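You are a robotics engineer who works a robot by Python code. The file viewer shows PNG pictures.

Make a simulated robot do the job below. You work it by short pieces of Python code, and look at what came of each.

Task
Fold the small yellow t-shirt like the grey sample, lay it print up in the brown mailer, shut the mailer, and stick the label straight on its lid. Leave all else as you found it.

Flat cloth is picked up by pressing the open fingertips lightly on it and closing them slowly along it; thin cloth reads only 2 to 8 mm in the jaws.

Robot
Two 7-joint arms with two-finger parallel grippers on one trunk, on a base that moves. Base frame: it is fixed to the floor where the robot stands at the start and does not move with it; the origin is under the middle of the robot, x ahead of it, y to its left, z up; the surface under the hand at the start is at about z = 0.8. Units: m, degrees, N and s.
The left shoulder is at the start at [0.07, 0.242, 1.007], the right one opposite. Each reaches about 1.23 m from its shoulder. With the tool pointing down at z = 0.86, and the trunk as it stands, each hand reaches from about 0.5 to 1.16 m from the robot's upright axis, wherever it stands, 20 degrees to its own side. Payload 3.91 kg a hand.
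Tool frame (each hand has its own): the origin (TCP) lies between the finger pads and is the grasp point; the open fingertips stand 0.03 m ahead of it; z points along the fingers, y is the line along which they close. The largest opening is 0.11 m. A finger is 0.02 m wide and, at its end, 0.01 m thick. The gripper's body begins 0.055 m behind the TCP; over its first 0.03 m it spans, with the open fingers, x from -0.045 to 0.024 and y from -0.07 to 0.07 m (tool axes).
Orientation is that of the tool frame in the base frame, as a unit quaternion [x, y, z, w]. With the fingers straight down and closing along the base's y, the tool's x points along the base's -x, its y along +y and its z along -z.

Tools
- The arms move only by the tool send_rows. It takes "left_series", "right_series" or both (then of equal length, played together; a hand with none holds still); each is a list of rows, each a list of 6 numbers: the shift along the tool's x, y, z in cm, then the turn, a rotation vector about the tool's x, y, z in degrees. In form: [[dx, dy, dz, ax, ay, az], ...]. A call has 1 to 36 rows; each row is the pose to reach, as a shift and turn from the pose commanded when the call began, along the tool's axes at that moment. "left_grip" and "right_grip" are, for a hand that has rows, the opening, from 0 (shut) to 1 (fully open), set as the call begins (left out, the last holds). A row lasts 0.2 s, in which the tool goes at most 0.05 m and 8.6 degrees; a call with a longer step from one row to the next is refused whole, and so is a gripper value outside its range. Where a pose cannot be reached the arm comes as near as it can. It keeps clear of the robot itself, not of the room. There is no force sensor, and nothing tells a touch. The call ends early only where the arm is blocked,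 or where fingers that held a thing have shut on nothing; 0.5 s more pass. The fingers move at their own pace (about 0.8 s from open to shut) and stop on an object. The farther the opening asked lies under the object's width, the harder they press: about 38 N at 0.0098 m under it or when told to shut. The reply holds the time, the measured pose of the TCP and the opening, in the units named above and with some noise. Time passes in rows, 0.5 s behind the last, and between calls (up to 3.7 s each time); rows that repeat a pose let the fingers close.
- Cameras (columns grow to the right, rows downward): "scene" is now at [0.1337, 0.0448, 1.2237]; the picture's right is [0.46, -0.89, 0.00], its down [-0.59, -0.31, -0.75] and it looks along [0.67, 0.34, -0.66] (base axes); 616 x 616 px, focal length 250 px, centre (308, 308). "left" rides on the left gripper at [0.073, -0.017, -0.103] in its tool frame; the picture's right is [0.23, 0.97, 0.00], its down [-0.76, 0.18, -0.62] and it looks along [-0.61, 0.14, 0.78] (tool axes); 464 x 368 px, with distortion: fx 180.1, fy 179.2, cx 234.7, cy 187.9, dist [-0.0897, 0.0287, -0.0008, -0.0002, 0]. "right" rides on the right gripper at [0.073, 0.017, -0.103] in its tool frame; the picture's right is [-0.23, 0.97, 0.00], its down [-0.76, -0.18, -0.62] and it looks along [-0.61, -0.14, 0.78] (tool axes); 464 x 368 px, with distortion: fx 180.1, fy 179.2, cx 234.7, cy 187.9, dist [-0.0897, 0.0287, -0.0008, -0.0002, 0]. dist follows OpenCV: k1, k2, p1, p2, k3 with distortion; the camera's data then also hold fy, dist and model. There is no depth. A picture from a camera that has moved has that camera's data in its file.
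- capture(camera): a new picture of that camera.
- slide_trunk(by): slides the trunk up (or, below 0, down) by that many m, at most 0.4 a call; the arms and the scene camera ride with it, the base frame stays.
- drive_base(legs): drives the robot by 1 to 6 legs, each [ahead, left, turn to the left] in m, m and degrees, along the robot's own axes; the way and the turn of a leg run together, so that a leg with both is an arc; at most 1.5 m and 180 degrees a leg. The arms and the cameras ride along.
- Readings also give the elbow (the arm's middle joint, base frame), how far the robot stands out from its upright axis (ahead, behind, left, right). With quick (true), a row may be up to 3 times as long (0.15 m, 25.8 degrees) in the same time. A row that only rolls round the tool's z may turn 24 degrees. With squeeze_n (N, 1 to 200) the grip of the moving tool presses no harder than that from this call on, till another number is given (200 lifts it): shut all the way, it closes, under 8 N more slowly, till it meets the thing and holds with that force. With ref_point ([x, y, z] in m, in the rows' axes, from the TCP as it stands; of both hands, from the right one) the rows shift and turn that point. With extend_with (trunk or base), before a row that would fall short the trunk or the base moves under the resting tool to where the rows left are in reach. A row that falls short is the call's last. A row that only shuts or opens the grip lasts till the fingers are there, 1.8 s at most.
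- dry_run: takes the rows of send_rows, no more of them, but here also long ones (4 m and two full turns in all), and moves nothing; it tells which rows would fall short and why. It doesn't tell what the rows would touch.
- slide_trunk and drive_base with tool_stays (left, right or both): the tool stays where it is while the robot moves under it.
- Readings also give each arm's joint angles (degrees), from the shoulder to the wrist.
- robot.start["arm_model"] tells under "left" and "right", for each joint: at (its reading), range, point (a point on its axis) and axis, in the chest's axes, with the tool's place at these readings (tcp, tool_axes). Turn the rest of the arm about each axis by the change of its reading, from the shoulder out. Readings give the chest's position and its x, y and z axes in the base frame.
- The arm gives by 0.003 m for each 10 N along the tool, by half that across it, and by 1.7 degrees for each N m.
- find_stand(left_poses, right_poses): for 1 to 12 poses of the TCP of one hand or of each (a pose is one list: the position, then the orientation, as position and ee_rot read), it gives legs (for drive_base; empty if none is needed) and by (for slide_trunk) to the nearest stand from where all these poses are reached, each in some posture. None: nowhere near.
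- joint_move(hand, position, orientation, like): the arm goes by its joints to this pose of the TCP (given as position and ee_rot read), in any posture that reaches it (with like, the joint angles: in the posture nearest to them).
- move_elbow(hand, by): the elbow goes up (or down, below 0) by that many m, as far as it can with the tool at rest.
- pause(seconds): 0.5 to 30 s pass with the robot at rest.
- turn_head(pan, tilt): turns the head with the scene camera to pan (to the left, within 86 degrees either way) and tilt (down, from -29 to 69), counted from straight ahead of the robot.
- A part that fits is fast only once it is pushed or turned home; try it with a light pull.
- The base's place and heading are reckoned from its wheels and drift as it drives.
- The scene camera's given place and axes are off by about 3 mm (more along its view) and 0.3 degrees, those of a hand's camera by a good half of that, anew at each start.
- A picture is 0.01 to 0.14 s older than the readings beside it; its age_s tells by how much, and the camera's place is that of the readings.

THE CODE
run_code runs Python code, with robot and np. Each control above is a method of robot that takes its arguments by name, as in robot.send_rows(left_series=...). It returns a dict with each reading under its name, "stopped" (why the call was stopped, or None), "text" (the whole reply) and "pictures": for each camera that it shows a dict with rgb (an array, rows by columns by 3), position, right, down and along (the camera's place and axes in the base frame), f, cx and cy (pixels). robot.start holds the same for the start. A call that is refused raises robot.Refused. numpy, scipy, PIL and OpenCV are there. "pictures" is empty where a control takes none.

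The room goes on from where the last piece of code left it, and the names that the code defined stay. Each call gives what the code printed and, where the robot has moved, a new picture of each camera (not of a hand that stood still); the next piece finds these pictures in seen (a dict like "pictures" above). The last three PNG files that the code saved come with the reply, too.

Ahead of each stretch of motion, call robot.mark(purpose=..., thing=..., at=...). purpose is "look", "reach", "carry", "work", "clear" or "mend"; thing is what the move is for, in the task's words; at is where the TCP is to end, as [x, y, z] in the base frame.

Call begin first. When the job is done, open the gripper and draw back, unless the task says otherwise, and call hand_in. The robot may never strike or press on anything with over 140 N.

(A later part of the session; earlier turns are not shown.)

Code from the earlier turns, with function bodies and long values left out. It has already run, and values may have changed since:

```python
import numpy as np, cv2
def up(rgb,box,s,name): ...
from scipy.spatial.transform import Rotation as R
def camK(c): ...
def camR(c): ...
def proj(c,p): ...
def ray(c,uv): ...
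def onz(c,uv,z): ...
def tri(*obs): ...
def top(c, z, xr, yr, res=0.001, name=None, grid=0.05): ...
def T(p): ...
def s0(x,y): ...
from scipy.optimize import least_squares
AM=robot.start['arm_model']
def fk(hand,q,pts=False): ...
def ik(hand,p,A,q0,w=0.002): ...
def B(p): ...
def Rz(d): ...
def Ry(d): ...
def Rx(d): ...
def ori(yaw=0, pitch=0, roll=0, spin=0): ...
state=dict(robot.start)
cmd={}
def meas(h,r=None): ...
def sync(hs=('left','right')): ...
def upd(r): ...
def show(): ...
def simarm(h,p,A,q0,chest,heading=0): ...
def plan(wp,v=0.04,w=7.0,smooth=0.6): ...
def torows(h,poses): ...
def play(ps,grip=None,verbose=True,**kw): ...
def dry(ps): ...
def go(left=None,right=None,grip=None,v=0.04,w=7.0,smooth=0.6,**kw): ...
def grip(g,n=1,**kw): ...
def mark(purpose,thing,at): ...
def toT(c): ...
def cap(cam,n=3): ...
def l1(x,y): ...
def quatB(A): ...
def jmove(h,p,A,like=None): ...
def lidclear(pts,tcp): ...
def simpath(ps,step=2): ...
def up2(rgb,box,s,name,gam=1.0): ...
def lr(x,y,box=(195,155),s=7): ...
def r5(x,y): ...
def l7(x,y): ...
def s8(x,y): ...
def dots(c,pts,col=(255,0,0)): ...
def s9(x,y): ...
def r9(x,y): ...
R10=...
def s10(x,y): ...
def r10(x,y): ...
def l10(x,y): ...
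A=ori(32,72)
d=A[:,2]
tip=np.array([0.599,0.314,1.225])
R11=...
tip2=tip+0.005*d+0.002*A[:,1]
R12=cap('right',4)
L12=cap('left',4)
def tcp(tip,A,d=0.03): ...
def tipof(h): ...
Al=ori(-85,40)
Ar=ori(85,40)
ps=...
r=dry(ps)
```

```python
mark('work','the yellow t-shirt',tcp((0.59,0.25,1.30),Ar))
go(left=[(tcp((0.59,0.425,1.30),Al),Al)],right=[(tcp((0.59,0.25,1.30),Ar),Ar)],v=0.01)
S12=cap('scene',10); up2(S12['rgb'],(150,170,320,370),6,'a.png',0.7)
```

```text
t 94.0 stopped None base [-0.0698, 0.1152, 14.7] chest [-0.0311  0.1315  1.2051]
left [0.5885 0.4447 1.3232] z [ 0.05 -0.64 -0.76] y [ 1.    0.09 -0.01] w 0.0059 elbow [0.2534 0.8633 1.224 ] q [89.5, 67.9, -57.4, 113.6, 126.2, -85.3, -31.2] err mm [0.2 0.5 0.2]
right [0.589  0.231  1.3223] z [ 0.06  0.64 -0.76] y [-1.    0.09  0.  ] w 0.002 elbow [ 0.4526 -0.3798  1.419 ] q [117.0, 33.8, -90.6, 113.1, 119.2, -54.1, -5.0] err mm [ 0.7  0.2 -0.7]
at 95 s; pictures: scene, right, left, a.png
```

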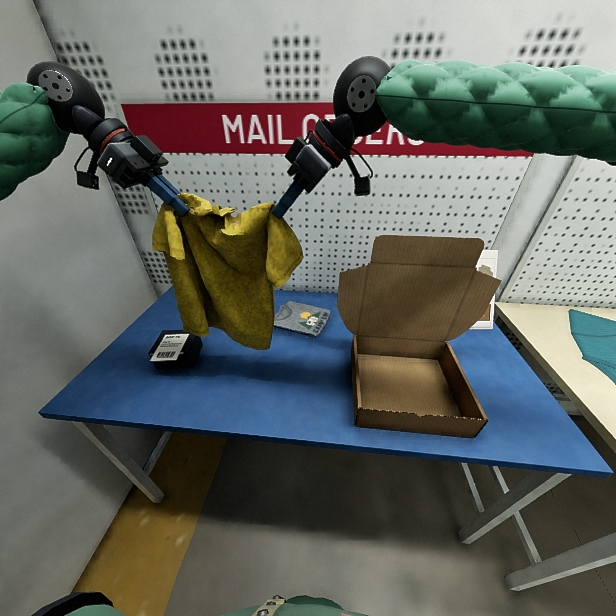

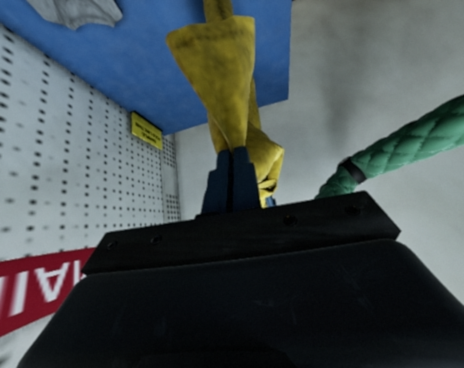

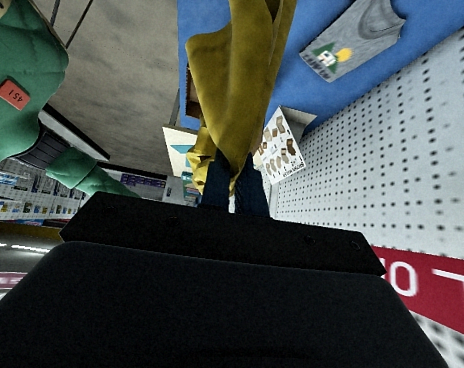

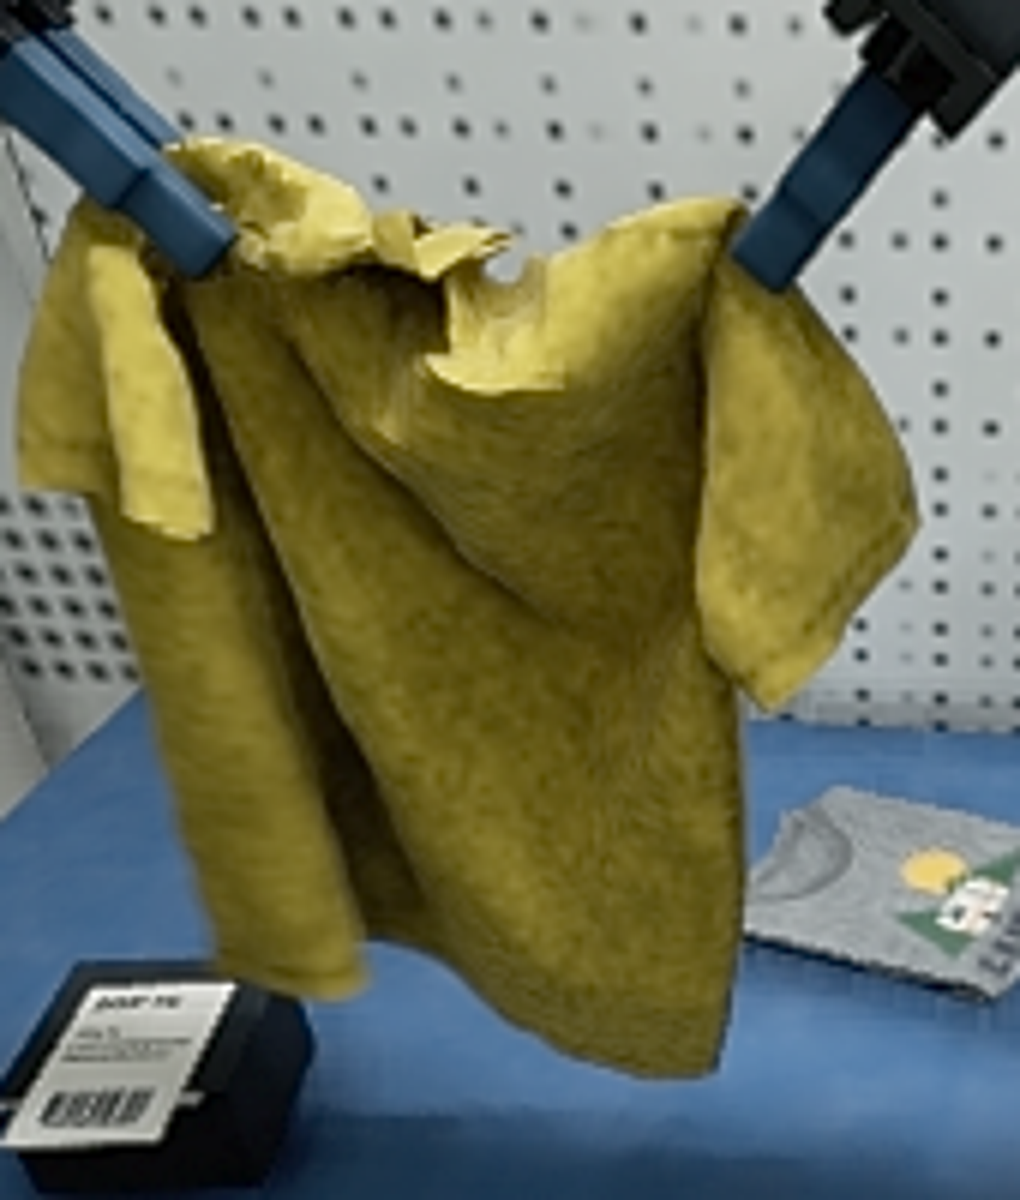

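```python
mark('work','the yellow t-shirt',tcp((0.59,0.235,1.30),Ar))
go(left=[(tcp((0.59,0.44,1.30),Al),Al)],right=[(tcp((0.59,0.235,1.30),Ar),Ar)],v=0.006)
S12=cap('scene',10); up2(S12['rgb'],(140,170,320,370),6,'a.png',0.7)
```

```text
t 96.2 stopped None base [-0.0698, 0.1152, 14.7] chest [-0.0313  0.1314  1.2051]
left [0.5883 0.4593 1.3231] z [ 0.05 -0.64 -0.76] y [ 1.    0.09 -0.01] w 0.0059 elbow [0.2451 0.8675 1.222 ] q [89.0, 69.0, -57.0, 112.9, 126.7, -86.1, -32.7] err mm [-0.   0.1  0.1]
right [0.5888 0.2159 1.3227] z [ 0.06  0.64 -0.76] y [-1.    0.09  0.  ] w 0.002 elbow [ 0.4472 -0.3929  1.413 ] q [116.6, 35.4, -90.1, 113.7, 119.5, -54.8, -5.8] err mm [ 0.5  0.1 -0.3]
at 97 s; pictures: scene, right, left, a.png
```

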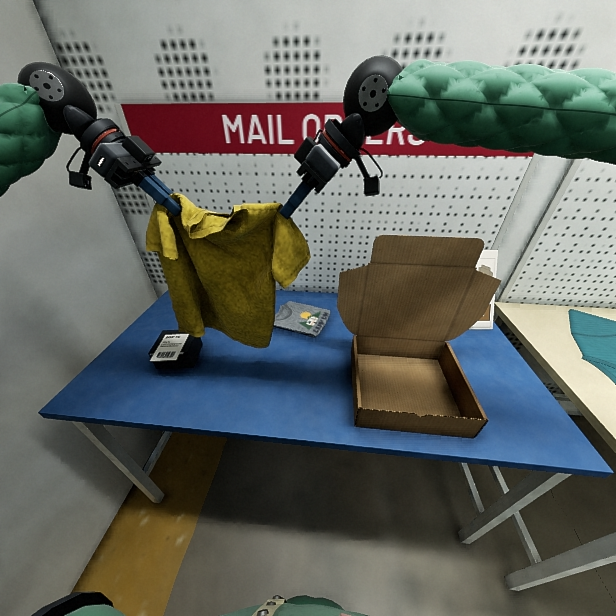

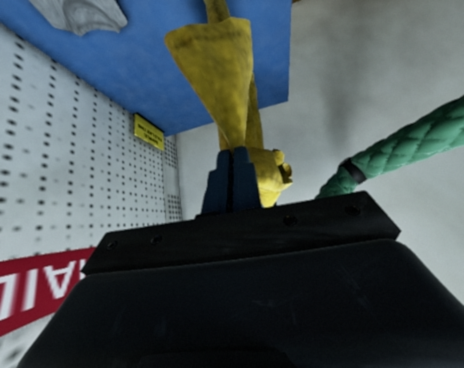

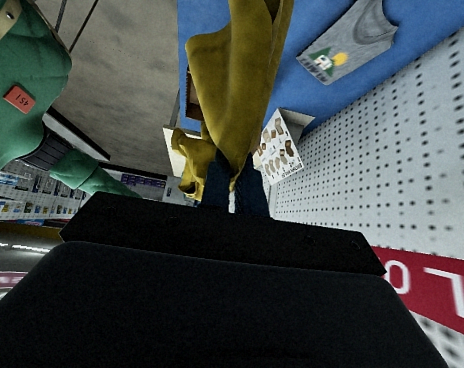

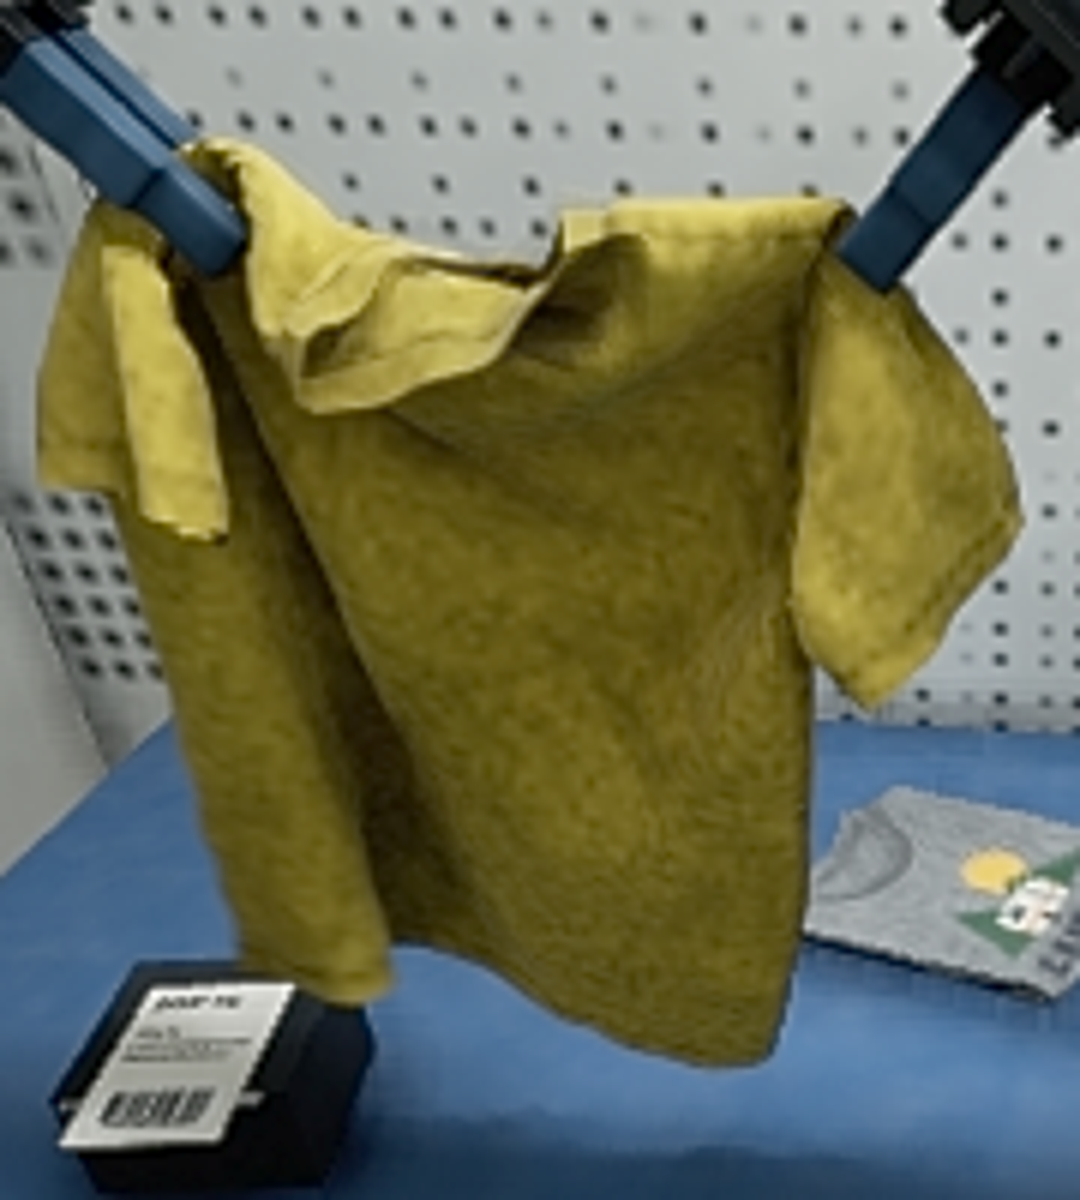

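```python
mark('work','the yellow t-shirt',tcp((0.59,0.226,1.315),Ar))
go(left=[(tcp((0.59,0.448,1.29),Al),Al)],right=[(tcp((0.59,0.226,1.315),Ar),Ar)],v=0.007)
S12=cap('scene',10); up2(S12['rgb'],(140,170,320,370),6,'a.png',0.7)
```

```text
t 98.7 stopped None base [-0.0698, 0.1152, 14.7] chest [-0.0314  0.1314  1.205 ]
left [0.5887 0.4676 1.3131] z [ 0.05 -0.64 -0.76] y [ 1.    0.09 -0.01] w 0.0059 elbow [0.2366 0.8706 1.218 ] q [88.0, 69.9, -57.0, 113.0, 126.6, -85.8, -33.9] err mm [0.4 0.4 0.1]
right [0.5886 0.2061 1.3375] z [ 0.05  0.64 -0.77] y [-1.    0.08  0.  ] w 0.002 elbow [ 0.4407 -0.3984  1.416 ] q [117.3, 36.2, -89.4, 113.2, 121.3, -56.3, -7.2] err mm [ 0.2 -0.7 -0.5]
at 100 s; pictures: scene, right, left, a.png
```

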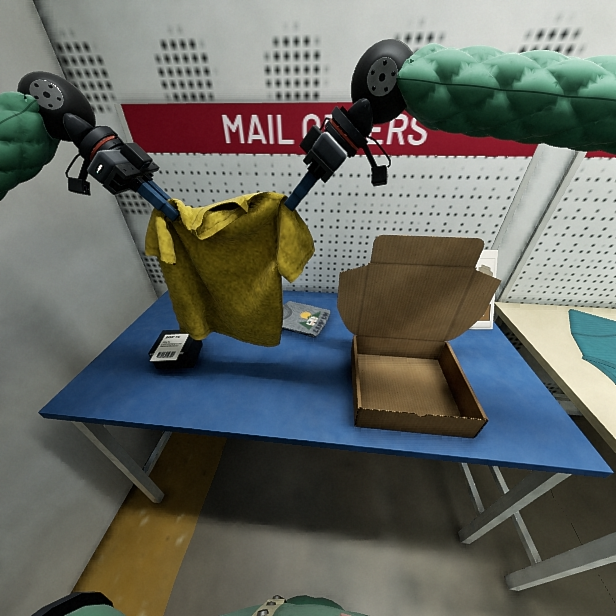

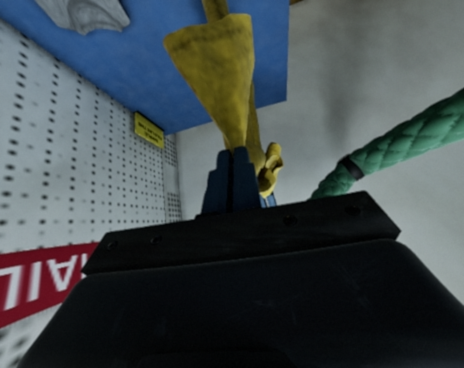

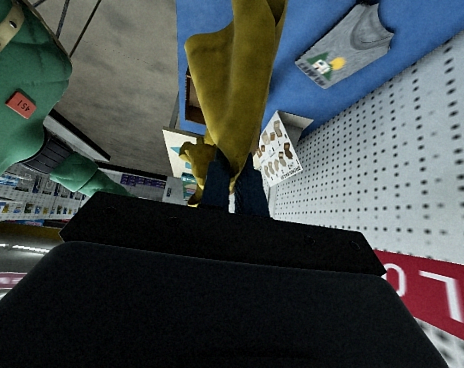

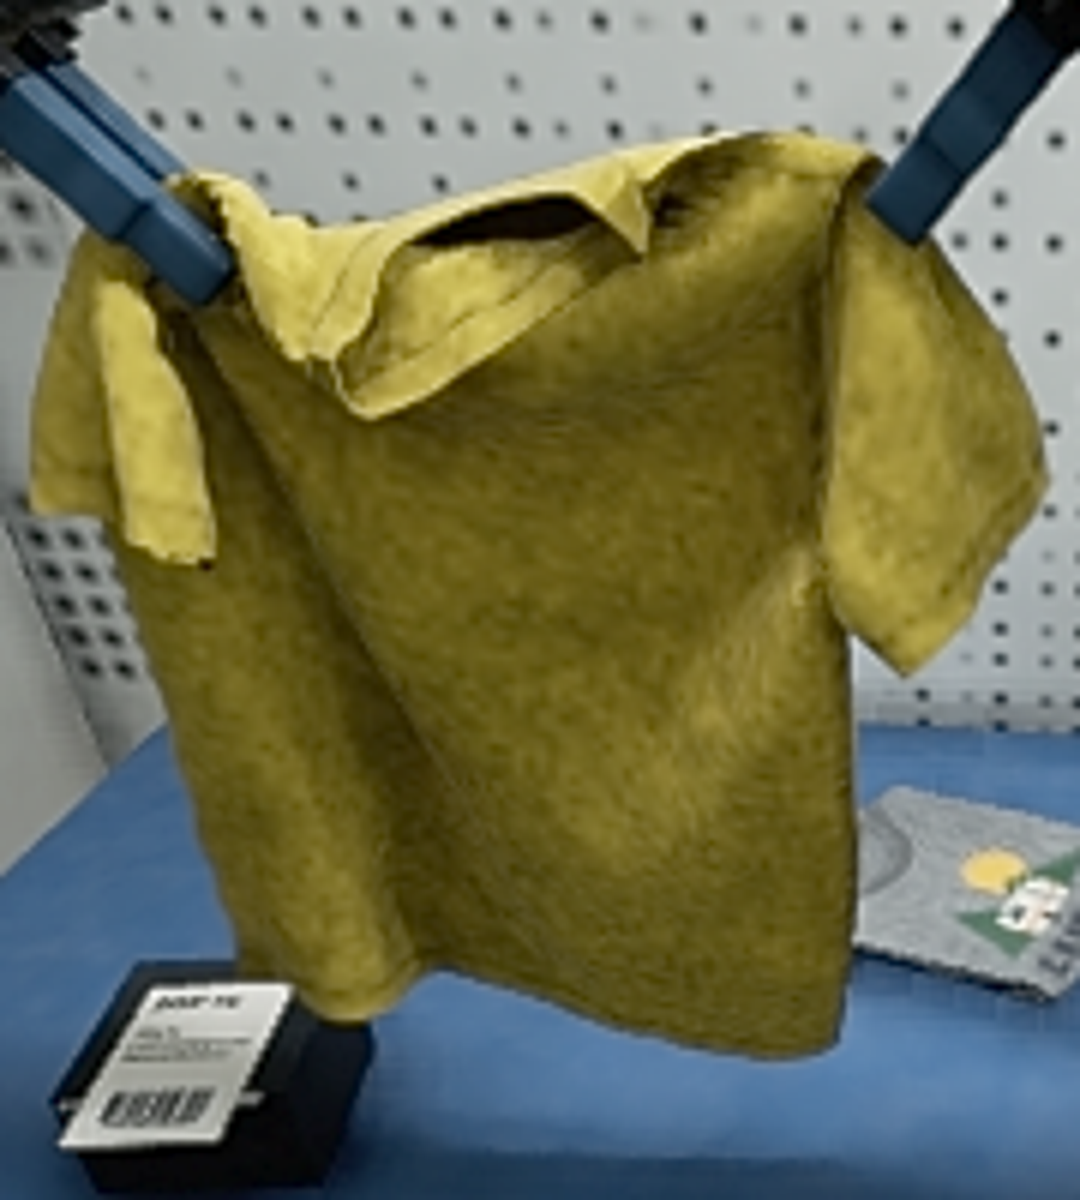

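```python
def ona(c,uv,a): v=ray(c,uv); return c['position']+v*(a-c['position'][0])/v[0]
def s12(x,y): return (140+x/6,170+y/6)
for n,u in [('hem right',(835,1050)),('hem mid',(600,1025)),('hem left',(245,975)),('R sleeve top',(1047,475)),('R sleeve low',(905,675)),('R tip',(880,160)),('armpit',(835,600))]:
    print(n,np.round(ona(S12,s12(*u),0.59),3))
def ori2(yaw,pitch,lean):  # lean: fingers lean toward +a
    return Ry(-lean)@ori(yaw,pitch)
ch=T(state['chest position']); hd=state['robot x, y, heading'][2]-14
def ik_sw(h,p,A,q0,ez):
    rng=np.array(AM[h]['range']); Rc=Rz(hd); pp=Rc.T@(np.array(p)-ch); AA=Rc.T@A
    def f(q):
        t,Bm,pts=fk(h,q,True); return np.r_[(t-pp)*10,R.from_matrix(Bm@AA.T).as_rotvec()*2,(pts[3][2]+ch[2]-ez)*0.5]
    s=least_squares(f,np.clip(q0,rng[:,0]+1,rng[:,1]-1),bounds=(rng[:,0],rng[:,1]),x_scale=50); _,_,pts=fk(h,s.x,True)
    return s.x,np.linalg.norm(s.fun[:6]),ch+pts@Rc.T
for lean in (10,25,35):
  for ez in (1.1,1.2,1.3,1.4):
    A=ori2(90,0,lean); p=tcp((0.81,0.24,0.81),A)
    q,e,pts=ik_sw('right',p,A,state['right_joint angles'],ez); print(lean,ez,np.round(q),round(e,3),np.round(pts[3],2),round(lidclear(pts,p),3))
```

```text
hem right [0.59  0.266 0.958]
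hem mid [0.59  0.374 0.963]
hem left [0.59  0.538 0.979]
R sleeve top [0.59  0.175 1.234]
R sleeve low [0.59  0.227 1.154]
R tip [0.59  0.227 1.332]
armpit [0.59  0.251 1.183]
10 1.1 [ 79.  14. -94.  81.  71. -79. -20.] 0.0 [ 0.56 -0.21  1.1 ] -0.051
10 1.2 [  91.   12. -111.   81.   84.  -66.  -17.] 0.0 [ 0.57 -0.19  1.2 ] -0.055
10 1.3 [ 102.    5. -130.   81.  100.  -52.  -17.] 0.0 [ 0.57 -0.13  1.3 ] -0.045
10 1.4 [ 111.   -5. -147.   81.  122.  -38.  -25.] 0.001 [ 0.54 -0.04  1.37] -0.019
25 1.1 [ 79.  16. -97.  89.  54. -75. -10.] 0.0 [ 0.55 -0.22  1.1 ] -0.019
25 1.2 [  91.   13. -113.   89.   64.  -64.   -3.] 0.0 [ 0.57 -0.2   1.2 ] -0.019
25 1.3 [ 102.    6. -130.   89.   75.  -50.    4.] 0.0 [ 0.57 -0.14  1.3 ] -0.014
25 1.4 [ 113.   -5. -147.   89.   88.  -34.    7.] 0.0 [ 0.54 -0.04  1.39] 0.005
35 1.1 [  79.   17. -100.   93.   43.  -74.   -2.] 0.0 [ 0.55 -0.23  1.1 ] 0.006
35 1.2 [  91.   13. -115.   93.   51.  -64.    7.] 0.0 [ 0.57 -0.2   1.2 ] 0.004
35 1.3 [ 102.    6. -131.   93.   59.  -52.   17.] 0.0 [ 0.57 -0.14  1.3 ] 0.01
35 1.4 [ 112.   -6. -147.   93.   66.  -38.   28.] 0.0 [ 0.54 -0.04  1.38] 0.026
at 100 s; pictures: none, as the robot has not moved
```

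```python
ch0=ch.copy()
for ca,cl,cz in [(-0.03,0.25,1.2),(-0.03,0.30,1.2),(-0.13,0.25,1.2),(-0.13,0.30,1.2),(-0.13,0.35,1.2),(-0.2,0.30,1.2)]:
    ch=np.array([ca,cl,cz]); out=[]
    for lean,ez in [(10,1.15),(25,1.15),(25,1.3)]:
        A=ori2(90,0,lean); p=tcp((0.80,0.235,0.81),A)
        q,e,pts=ik_sw('right',p,A,state['right_joint angles'],ez); out.append(round(lidclear(pts,p),3))
    o2=[]
    for pp in [(0.39,0.47,1.05),(0.45,0.5,0.84),(0.6,0.62,0.9)]:
        q,e,pts=ik_sw('left',pp,ori(-90,10),state['left_joint angles'],1.25); o2.append((round(pts[3][1],2),round(q[3]),round(e,3)))
    print(ch,out,o2)
ch=ch0
```

```text
[-0.03  0.25  1.2 ] [np.float64(-0.038), np.float64(-0.007), np.float64(-0.004)] [(np.float64(0.98), 144, np.float64(0.232)), (np.float64(0.96), 136, np.float64(0.0)), (np.float64(0.98), 117, np.float64(0.0))]
[-0.03  0.3   1.2 ] [np.float64(-0.035), np.float64(-0.002), np.float64(-0.0)] [(np.float64(0.99), 144, np.float64(0.221)), (np.float64(0.97), 137, np.float64(0.0)), (np.float64(1.01), 119, np.float64(0.0))]
[-0.13  0.25  1.2 ] [np.float64(-0.02), np.float64(0.013), np.float64(0.018)] [(np.float64(0.96), 136, np.float64(0.0)), (np.float64(0.93), 125, np.float64(0.0)), (np.float64(0.94), 104, np.float64(0.0))]
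[-0.13  0.3   1.2 ] [np.float64(-0.017), np.float64(0.017), np.float64(0.021)] [(np.float64(0.98), 136, np.float64(0.0)), (np.float64(0.95), 125, np.float64(0.0)), (np.float64(0.97), 105, np.float64(0.0))]
[-0.13  0.35  1.2 ] [np.float64(-0.013), np.float64(0.02), np.float64(0.024)] [(np.float64(0.99), 135, np.float64(0.0)), (np.float64(0.96), 124, np.float64(0.0)), (np.float64(1.0), 106, np.float64(0.0))]
[-0.2  0.3  1.2] [np.float64(-0.001), np.float64(0.026), np.float64(0.035)] [(np.float64(0.96), 127, np.float64(0.0)), (np.float64(0.93), 116, np.float64(0.0)), (np.float64(0.94), 95, np.float64(0.0))]
at 100 s; pictures: none, as the robot has not moved
```

```python
mark('work','the yellow t-shirt',cmd['right'][0])
r=upd(robot.drive_base(legs=[[-0.16,0.085,-0.5]],tool_stays='both')); sync(); show()
def laypath():
    Lw=[];Rw=[]
    for a,z,da,dz,lean,pr,pl in [(0.42,1.21,0,0.025,0,30,38),(0.385,1.03,0,0.025,10,20,35),(0.50,0.925,0.018,0.018,25,10,32),(0.69,0.865,0.023,0.005,35,3,30),(0.775,0.818,0.024,-0.004,35,0,30)]:
        Al=ori2(-90,pl,0); Ar=ori2(90,pr,lean)
        Lw.append((tcp((a,0.456,z),Al),Al)); Rw.append((tcp((a+da,0.234,z+dz),Ar),Ar))
    return plan({'left':Lw,'right':Rw},v=[0.035,0.035,0.03,0.03,0.022],smooth=0.8)
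ps=laypath(); simpath(ps); r=dry(ps)
S13=cap('scene',4); top(S13,0.80,(0.35,1.15),(-0.4,0.95),0.0012,'c.png')
```

```text
t 104.1 stopped None base [-0.2451, 0.1583, 14.1] chest [-0.1877  0.2163  1.2042]
left [0.5907 0.4694 1.3127] z [ 0.06 -0.64 -0.77] y [ 1.    0.09 -0.  ] w 0.0059 elbow [0.2243 0.8665 1.228 ] q [90.8, 52.4, -62.0, 95.5, 118.0, -86.4, -35.6] err mm [0. 0. 0.]
right [0.5913 0.2083 1.3369] z [ 0.05  0.64 -0.77] y [-1.    0.09  0.  ] w 0.002 elbow [ 0.2954 -0.32    1.372 ] q [111.4, 36.5, -88.7, 94.6, 125.5, -65.8, -26.8] err mm [0. 0. 0.]
left q [ 70.  36. -75.  62. 103. -73. -70.] elbow [0.31 0.74 1.06] lid clear 0.296 ik err 0.0 lmax 0.96
right q [  93.   14. -120.   76.   61.  -50.   -9.] elbow [ 0.41 -0.13  1.21] lid clear 0.043 ik err 0.0 lmax 0.23
dry: 31 rows; every row is in reach
at 105 s; pictures: scene, c.png
```

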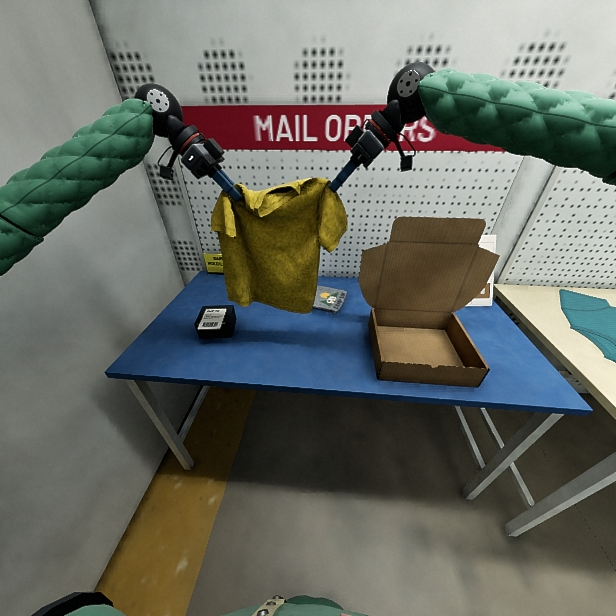

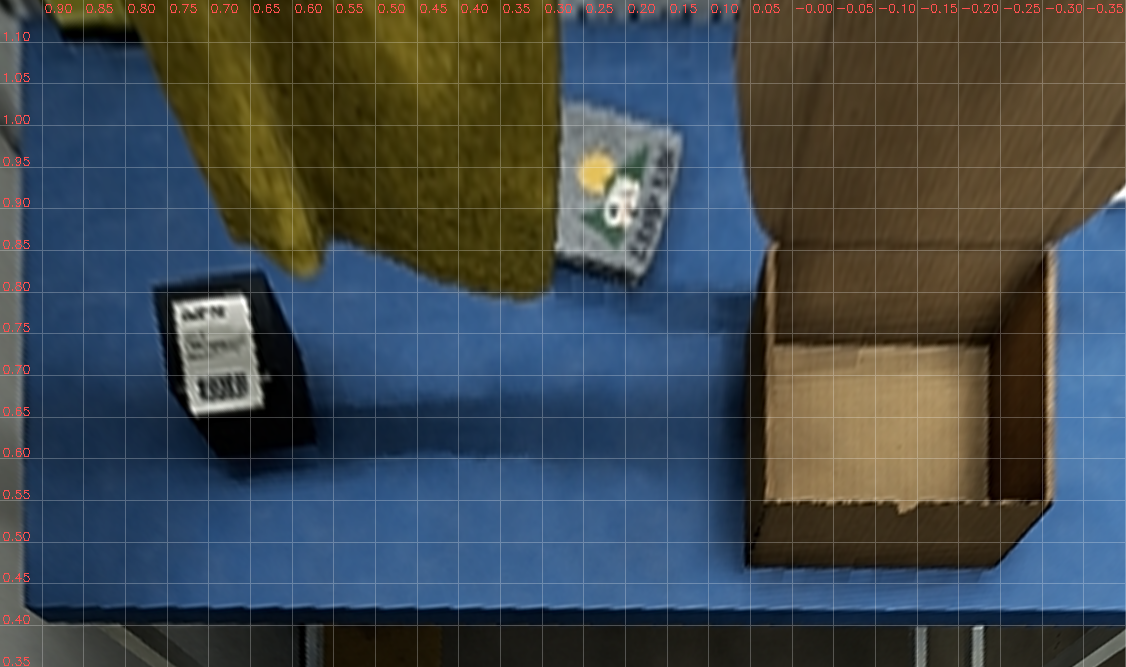

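```python
S13=cap('scene',10); up2(S13['rgb'],(200,165,360,325),7,'a.png',0.7)
print(tri((S12,s12(835,1050)),(S13,(309.5,312.5))), tri((S12,s12(245,975)),(S13,(228.5,298.5))),tri((S12,s12(1047,475)),(S13,(347.5,223))))
for l in (0.456,0.42,0.39):
  for pl in (35,15):
    for ez in (1.1,1.2,1.3,1.4):
        ch=T(state['chest position']); hd=state['robot x, y, heading'][2]-14
        Al=ori2(-90,pl,0); q,e,pts=ik_sw('left',tcp((0.39,l,1.05),Al),Al,state['left_joint angles'],ez); print(l,pl,ez,np.round(pts[3],3),round(e,3),end=' | ')
    print()
```

```text
(array([0.62496142, 0.27714087, 0.92641225]), [0.0030846884352546417, 0.0030846884352547354]) (array([0.56938928, 0.52272099, 1.00296865]), [0.0046505663345858496, 0.0046505663345859025]) (array([0.60452526, 0.17855943, 1.2320304 ]), [0.004443204406845895, 0.004443204406846279])
0.456 35 1.1 [0.073 0.947 1.1  ] 0.0 | 0.456 35 1.2 [0.065 0.962 1.2  ] 0.0 | 0.456 35 1.3 [0.062 0.954 1.3  ] 0.0 | 0.456 35 1.4 [0.065 0.926 1.393] 0.0 | 
0.456 15 1.1 [0.14  0.915 1.1  ] 0.0 | 0.456 15 1.2 [0.127 0.934 1.2  ] 0.0 | 0.456 15 1.3 [0.116 0.93  1.3  ] 0.0 | 0.456 15 1.4 [0.108 0.903 1.4  ] 0.0 | 
0.42 35 1.1 [0.102 0.935 1.1  ] 0.0 | 0.42 35 1.2 [0.095 0.949 1.2  ] 0.0 | 0.42 35 1.3 [0.092 0.942 1.3  ] 0.0 | 0.42 35 1.4 [0.092 0.911 1.4  ] 0.0 | 
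0.42 15 1.1 [0.17  0.896 1.1  ] 0.0 | 0.42 15 1.2 [0.158 0.916 1.2  ] 0.0 | 0.42 15 1.3 [0.147 0.913 1.3  ] 0.0 | 0.42 15 1.4 [0.138 0.887 1.4  ] 0.0 | 
0.39 35 1.1 [0.127 0.922 1.1  ] 0.0 | 0.39 35 1.2 [0.121 0.937 1.2  ] 0.0 | 0.39 35 1.3 [0.117 0.93  1.3  ] 0.0 | 0.39 35 1.4 [0.116 0.899 1.4  ] 0.0 | 
0.39 15 1.1 [0.195 0.878 1.1  ] 0.0 | 0.39 15 1.2 [0.184 0.899 1.2  ] 0.0 | 0.39 15 1.3 [0.173 0.897 1.3  ] 0.0 | 0.39 15 1.4 [0.162 0.871 1.4  ] 0.0 |
at 105 s; pictures: a.png
```

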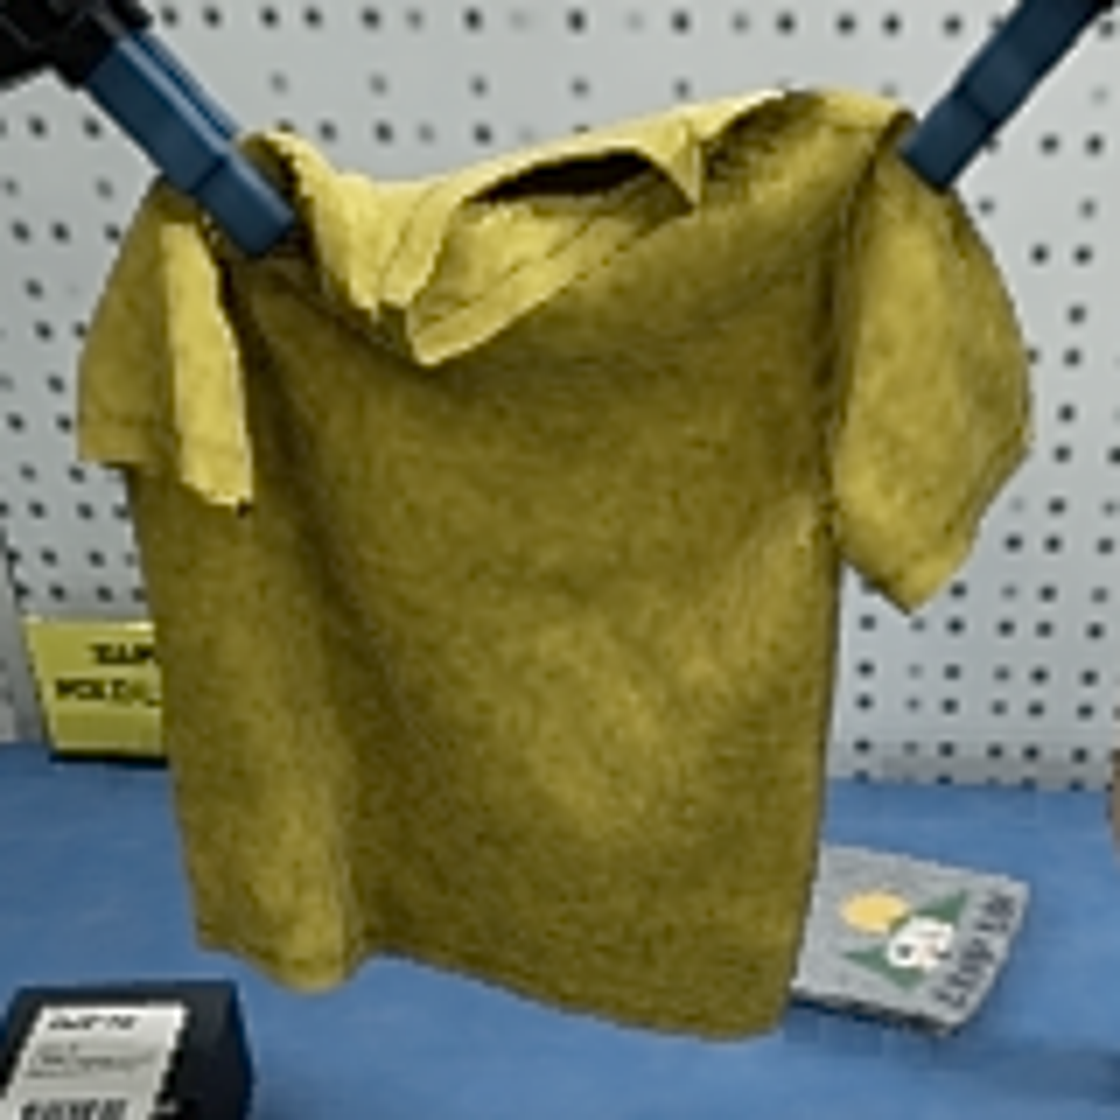

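```python
def laypath():
    Lw=[];Rw=[]
    for a,l,z,da,dz,lean,pr,pl in [(0.42,0.425,1.20,0,0.035,0,25,25),(0.385,0.415,1.02,0,0.04,10,18,20),(0.49,0.425,0.92,0.03,0.028,25,10,24),(0.67,0.447,0.865,0.04,0.008,35,3,28),(0.757,0.455,0.82,0.042,-0.006,35,0,28)]:
        Al=ori2(-90,pl,0); Ar=ori2(90,pr,lean)
        Lw.append((tcp((a,l,z),Al),Al)); Rw.append((tcp((a+da,l-0.219,z+dz),Ar),Ar))
    return plan({'left':Lw,'right':Rw},v=[0.035,0.035,0.03,0.03,0.022],smooth=0.8)
ps=laypath(); simpath(ps); r=dry(ps)
print([round(np.linalg.norm(l[0]+0.03*l[1][:,2]-r_[0]-0.03*r_[1][:,2]),3) for l,r_ in zip(ps['left'],ps['right'])][::3])
n=len(ps['left']); k=[i for i in range(n) if i>12 and ps['right'][i][0][0]>0.62][0]; print(n,k)
if 'every row' in r['text']:
    mark('work','the yellow t-shirt',ps['right'][-1][0])
    play(ps)
    S14=cap('scene',8); top(S14,0.805,(0.35,0.95),(0.0,0.75),0.0007,'a.png')
```

```text
left q [ 70.  38. -76.  67. 101. -73. -67.] elbow [0.3  0.76 1.06] lid clear 0.289 ik err 0.0 lmax 0.92
right q [  92.   14. -118.   76.   60.  -52.  -10.] elbow [ 0.41 -0.13  1.21] lid clear 0.044 ik err 0.0 lmax 0.24
dry: 31 rows; every row is in reach
[np.float64(0.224), np.float64(0.223), np.float64(0.222), np.float64(0.222), np.float64(0.222), np.float64(0.222), np.float64(0.223), np.float64(0.223), np.float64(0.223), np.float64(0.223), np.float64(0.223)]
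31 22
t 111.7 stopped None base [-0.245, 0.1582, 14.1] chest [-0.1858  0.2173  1.2044]
left [0.7567 0.4697 0.8468] z [ 0.   -0.47 -0.88] y [ 1. -0.  0.] w 0.0063 elbow [0.2915 0.7683 1.067 ] q [70.7, 38.7, -75.7, 69.4, 100.1, -72.9, -65.5] err mm [-0.3  0.6  0.3]
right [0.7818 0.2368 0.8392] z [ 0.57  0.01 -0.82] y [-0.82  0.   -0.57] w 0.002 elbow [ 0.4005 -0.138   1.217 ] q [93.2, 15.2, -118.0, 77.7, 60.2, -51.4, -8.7] err mm [0.  0.8 0.6]
at 112 s; pictures: scene, right, left, a.png
```

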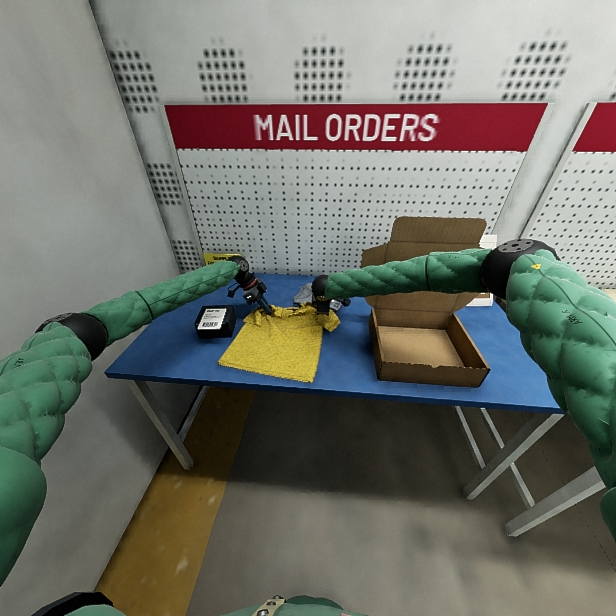

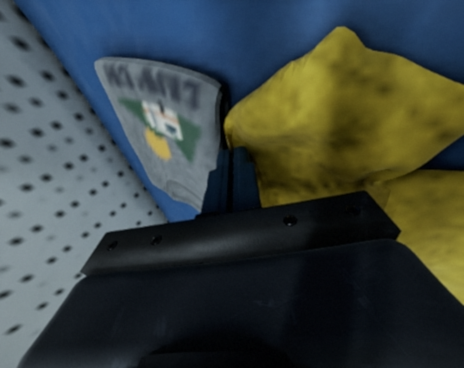

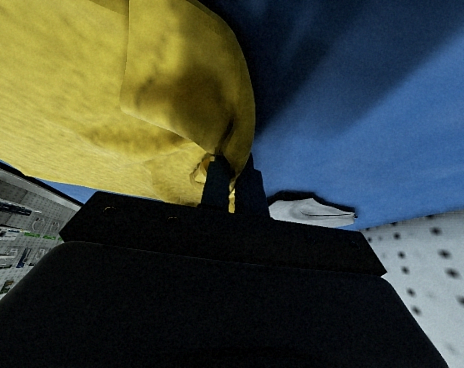

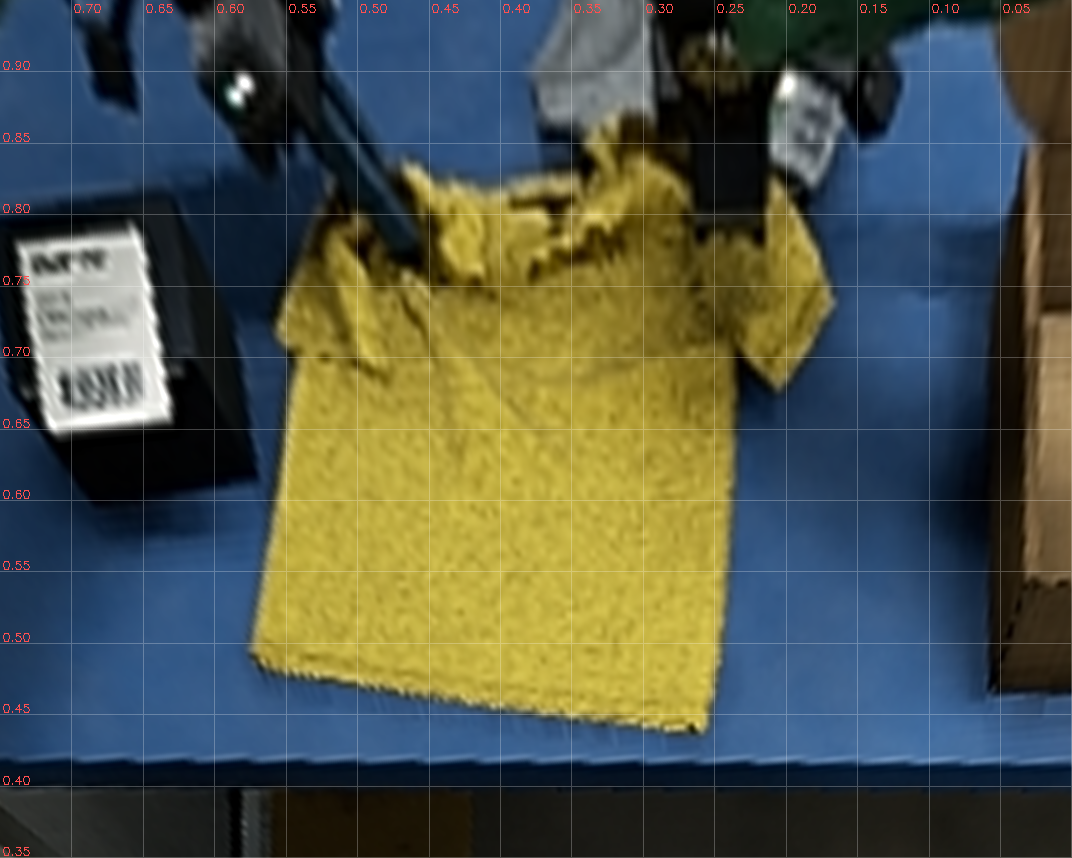

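```python
pl,Al=cmd['left'];pr,Ar=cmd['right']
ps=plan({'left':[(pl+[0,0,0.003],Al),(pl-0.05*Al[:,2]+[0,0,0.01],Al),((0.745,0.45,0.98),ori(-20))],'right':[(pr+[0,0,0.003],Ar),(pr-0.035*Ar[:,2]+[0,0,0.025],Ar),((0.62,0.22,1.0),ori(60,0))]},v=[0.001,0.02,0.04],w=8); simpath(ps); r=dry(ps)
if 'every row' in r['text']:
    mark('clear','the yellow t-shirt',(0.745,0.45,0.98))
    play(ps,{'left':0.3,'right':0.2})
    S14=cap('scene',8); top(S14,0.805,(0.35,0.95),(0.0,0.75),0.0007,'a.png')
    L14=cap('left',8); top(L14,0.805,(0.6,0.92),(0.12,0.64),0.0004,'b.png')
```

```text
left q [ 84.  35. -85.  75.  86. -90.  20.] elbow [0.34 0.74 1.17] lid clear 0.273 ik err 0.0 lmax 0.78
right q [ 101.   23. -107.   91.  100.  -78.    5.] elbow [ 0.38 -0.21  1.29] lid clear 0.044 ik err 0.0 lmax 0.24
dry: 17 rows; every row is in reach
t 115.9 stopped None base [-0.245, 0.1582, 14.1] chest [-0.1859  0.2166  1.2038]
left [0.7451 0.4512 0.98  ] z [-0. -0. -1.] y [ 0.34  0.94 -0.  ] w 0.0333 elbow [0.3272 0.746  1.178 ] q [86.4, 36.0, -86.5, 76.7, 86.4, -90.2, 20.5] err mm [0.1 1.2 0. ]
right [0.6204 0.2205 1.0006] z [-0. -0. -1.] y [-0.86  0.5  -0.  ] w 0.0221 elbow [ 0.371 -0.211  1.301] q [102.1, 23.6, -107.1, 92.0, 100.3, -77.5, 5.9] err mm [0.4 0.5 0.6]
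at 116 s; pictures: scene, right, left, a.png, b.png
```

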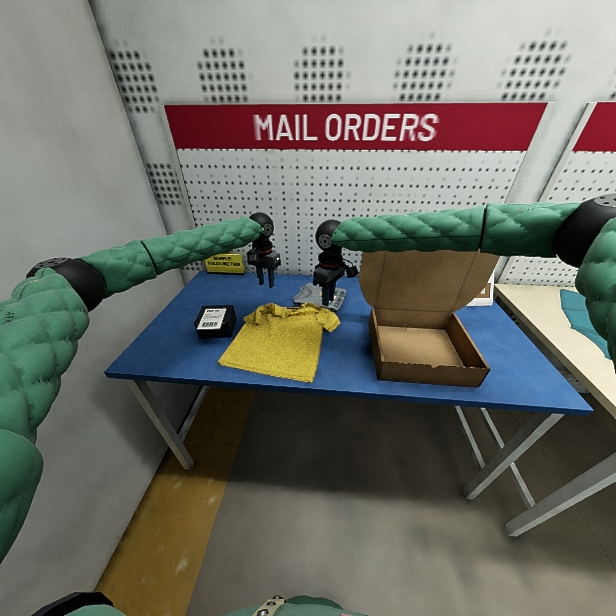

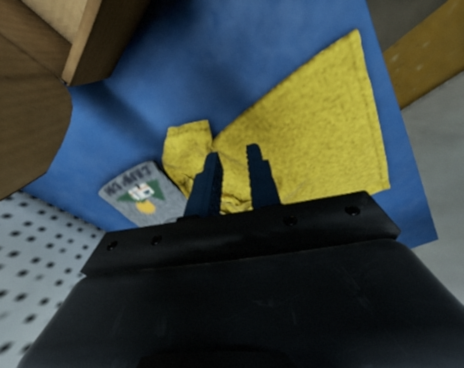

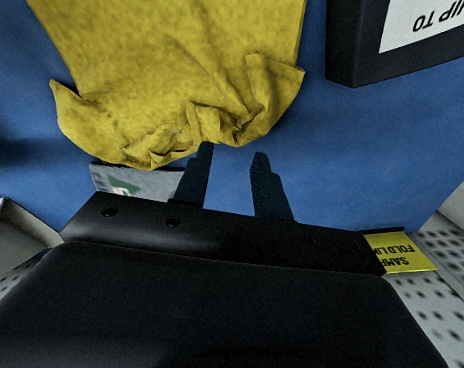

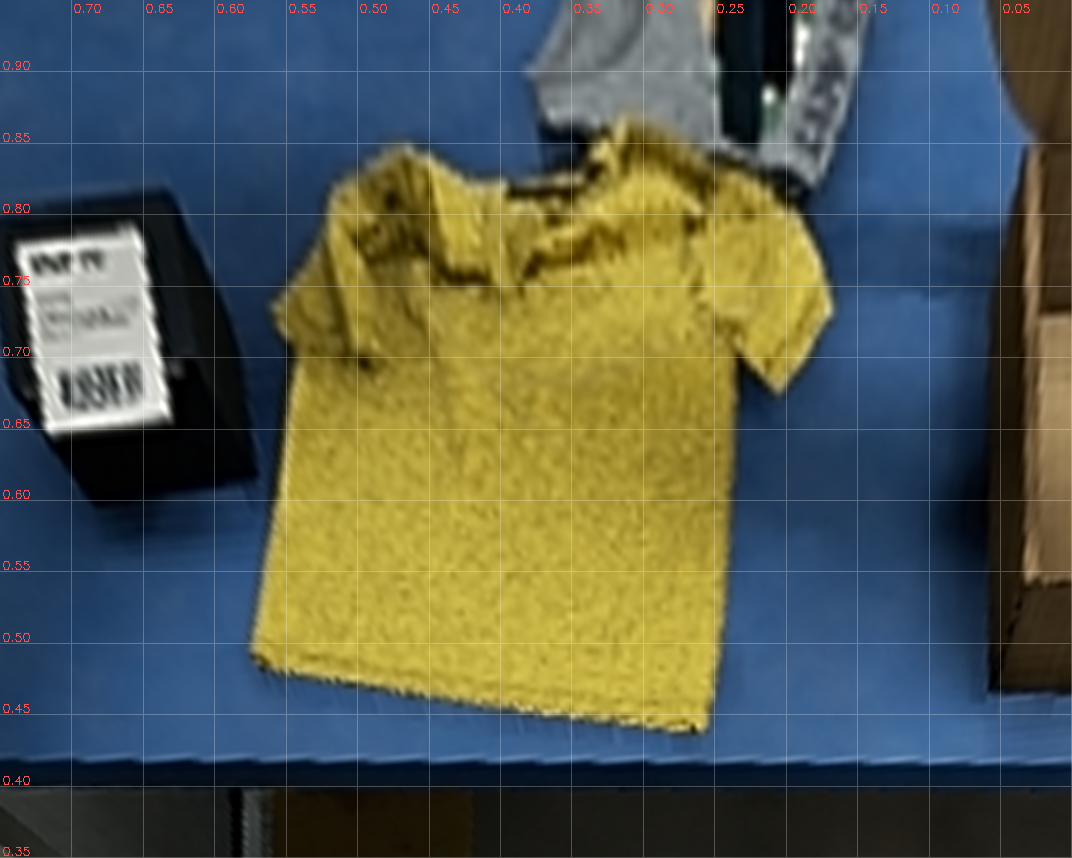

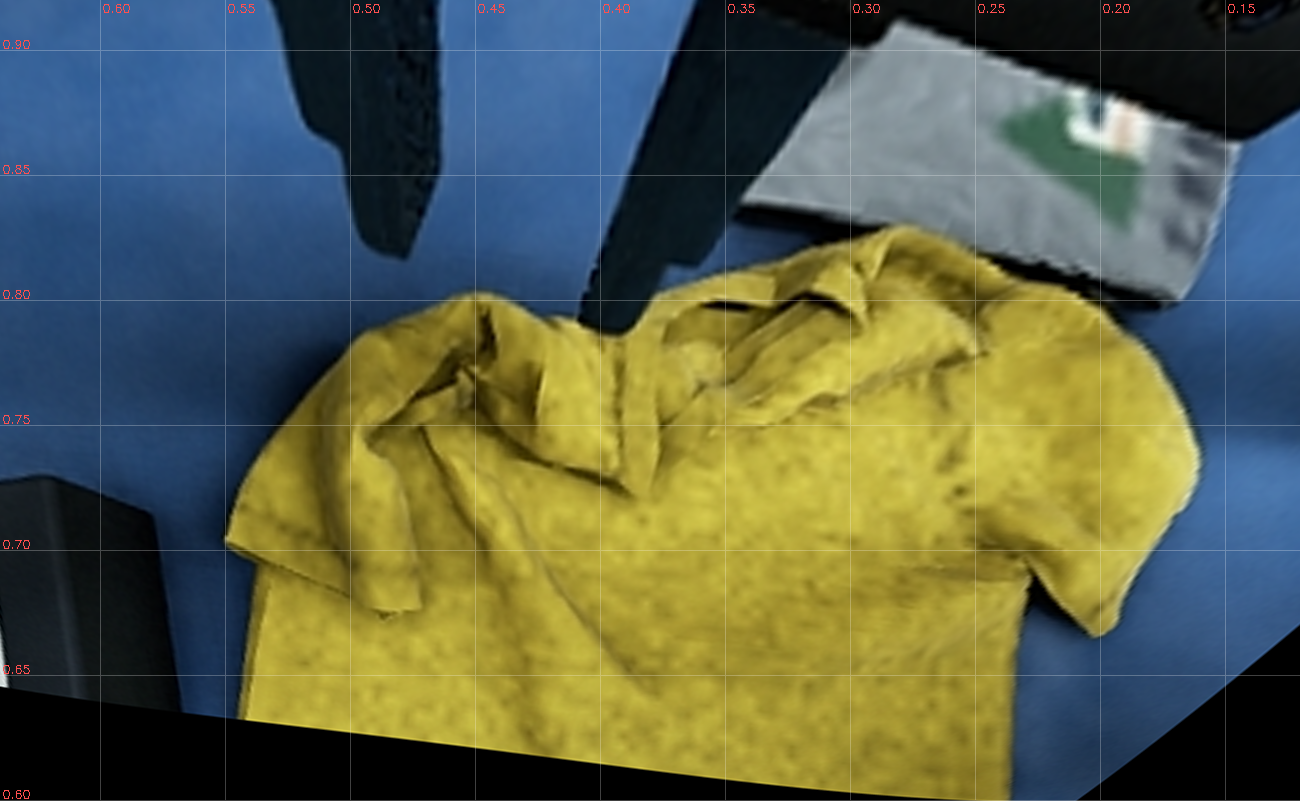

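```python
mark('reach','the collar of the yellow t-shirt',(0.742,0.40,0.885))
go(left=[((0.752,0.405,0.885),ori(-8))],grip={'left':0.42},v=0.03)
L15=cap('left',8); top(L15,0.805,(0.66,0.86),(0.28,0.56),0.00025,'a.png',grid=0.02); top(L14,0.805,(0.66,0.86),(0.28,0.56),0.00025,'b.png',grid=0.02)
def stereo(c1,c2,xr,yr,zs,res=0.001,win=9):
    best=None
    g=lambda im:(lambda a:a-cv2.GaussianBlur(a,(0,0),4))(np.log(im.astype(np.float32).mean(2)+8))
    costs=[]
    for z in zs:
        a=g(top(c1,z,xr,yr,res,grid=0)); b=g(top(c2,z,xr,yr,res,grid=0))
        f=lambda x:cv2.GaussianBlur(x,(0,0),win/2.5)
        costs.append(f(a*b)/np.sqrt(f(a*a)*f(b*b)+1e-8))
    costs=np.array(costs); return np.array(zs)[costs.argmax(0)],costs.max(0)
Z,C=stereo(L14,L15,(0.66,0.86),(0.28,0.56),np.arange(0.795,0.85,0.001))
np.set_printoptions(linewidth=220,suppress=True)
print('l   ',np.round(np.arange(0.56,0.28,-0.01)*100).astype(int))
for i in range(40,200,10): print('%.2f'%(0.86-i*0.001),np.where(C[i,::10]>0.6,np.round((Z[i,::10]-0.8)*1000),-9).astype(int))
```

```text
t 117.6 stopped None base [-0.245, 0.1582, 14.1] chest [-0.186   0.2159  1.203 ]
left [0.7523 0.4059 0.8855] z [ 0.  0. -1.] y [0.14 0.99 0.  ] w 0.0462 elbow [0.3437 0.7089 1.133 ] q [81.3, 31.6, -88.2, 73.4, 82.9, -84.7, 33.9] err mm [0.3 0.9 0.5]
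right [0.6194 0.2203 1.0002] z [-0. -0. -1.] y [-0.87  0.5  -0.  ] w 0.0221 elbow [ 0.371 -0.211  1.3  ] q [102.1, 23.6, -107.1, 92.1, 100.3, -77.5, 6.0] err mm [-0.6  0.3  0.2]
l    [56 55 54 53 52 51 50 49 48 47 46 45 44 43 42 41 40 39 38 37 36 35 34 33 32 31 30 29 28]
0.82 [-9 -9 -9 -9 -9 -9 -5 -9 -9 -9 -9 -9 -9 -9 -9 -9 -9 -9 -9 -9 -9 -9 -9 -9 20 24 -9 -9]
0.81 [-9 -9 -9 -9 -9 -9 -9 -9 -9 -9 -9 -9 -9 -9 -9 -9 -9 -9 -9 -9 -9 -9 -9 -9 22 25 34 25]
0.80 [-9 -9 -9 -9 -9 -9 -9 -9 -9 -9 -9 -9 -9 -9 -9 -9 -9 -9 -9 -9 -9 -9 -9 -9 27 31 33 18]
0.79 [-9 -9 -9 -9 -9 -9 -9 -9 -9 -9 -9 -9 -9 -9 -9 -9 -9 -9 -9 -9 -9 -9 16 19 34 29 24 22]
0.78 [-9 -9 -9 -9 -9 -9 30 30 32 -9 -9 -9 -9 -9 29 36 -9 30 -9 -9 -9 -9 18 20 32 30 28 26]
0.77 [-9 -9 -9 -9 -9 -9 28 30 32 33 31 -9 -9 -9 36 40 -9 28 -9 -9 -9 -9 -9 27 27 30 27 24]
0.76 [-9 -9 -9  9 11 -9 -9 -9 25 26 28 -9 -9 -9 -9 -9 30 30 -9 -9 -9 45 30 30 29 23 20 13]
0.75 [-1  6  8  9 10 -9 -9 28 27 25 29  4  4 35 -9 -9 30 30 -9 -9 -9 33 29 23 18 13 10 11]
0.74 [ 3  9 10  9 -9 -9 -9 41 -9  7  8  6  4  7 29 31 30 31 30 -9 -9 30 26  4 13 13 17 15]
0.73 [26 12 10 10 15 21 -9 17 19  7  8 10  6  4 22 29 28 30 30 10  4  7  4 10 10 15 20 14]
0.72 [14 16 14 12 15 20 -9 33 16 -9  7 10  8  6  5  1  6  9  4 13 12  7  7 17 13 12  9 21]
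0.71 [-9 19 17 10 10 -9 -9 31 13 12  8  9 15  9  4 40  8  6  6  6  9  5 10  4 19 22 12 21]
0.70 [-9 -9 10  7  8 12 -9  5 -9 14  4 10 13 15  3  3  5  6  5  5  9  6  5  7 28 23 13  0]
0.69 [-9  3  4  5  4 -9 -9 -9 27 11  1  8 11 16 10  7  2 -1  7  0  8  4  6  6  7 -2 10 15]
0.68 [19  5  5  7  2  4 -9 19 14 11  3  4  8 11 12 11  5  0  3  3 -2  8  4  9  4 -2 12 -4]
0.67 [17  6  6  9  3  3 -9 11 -9 -9  4  4  6 13 16 12  6  2  6  5  5  2 11  8  8 -4  1  3]
at 118 s; pictures: scene, left, a.png, b.png
```

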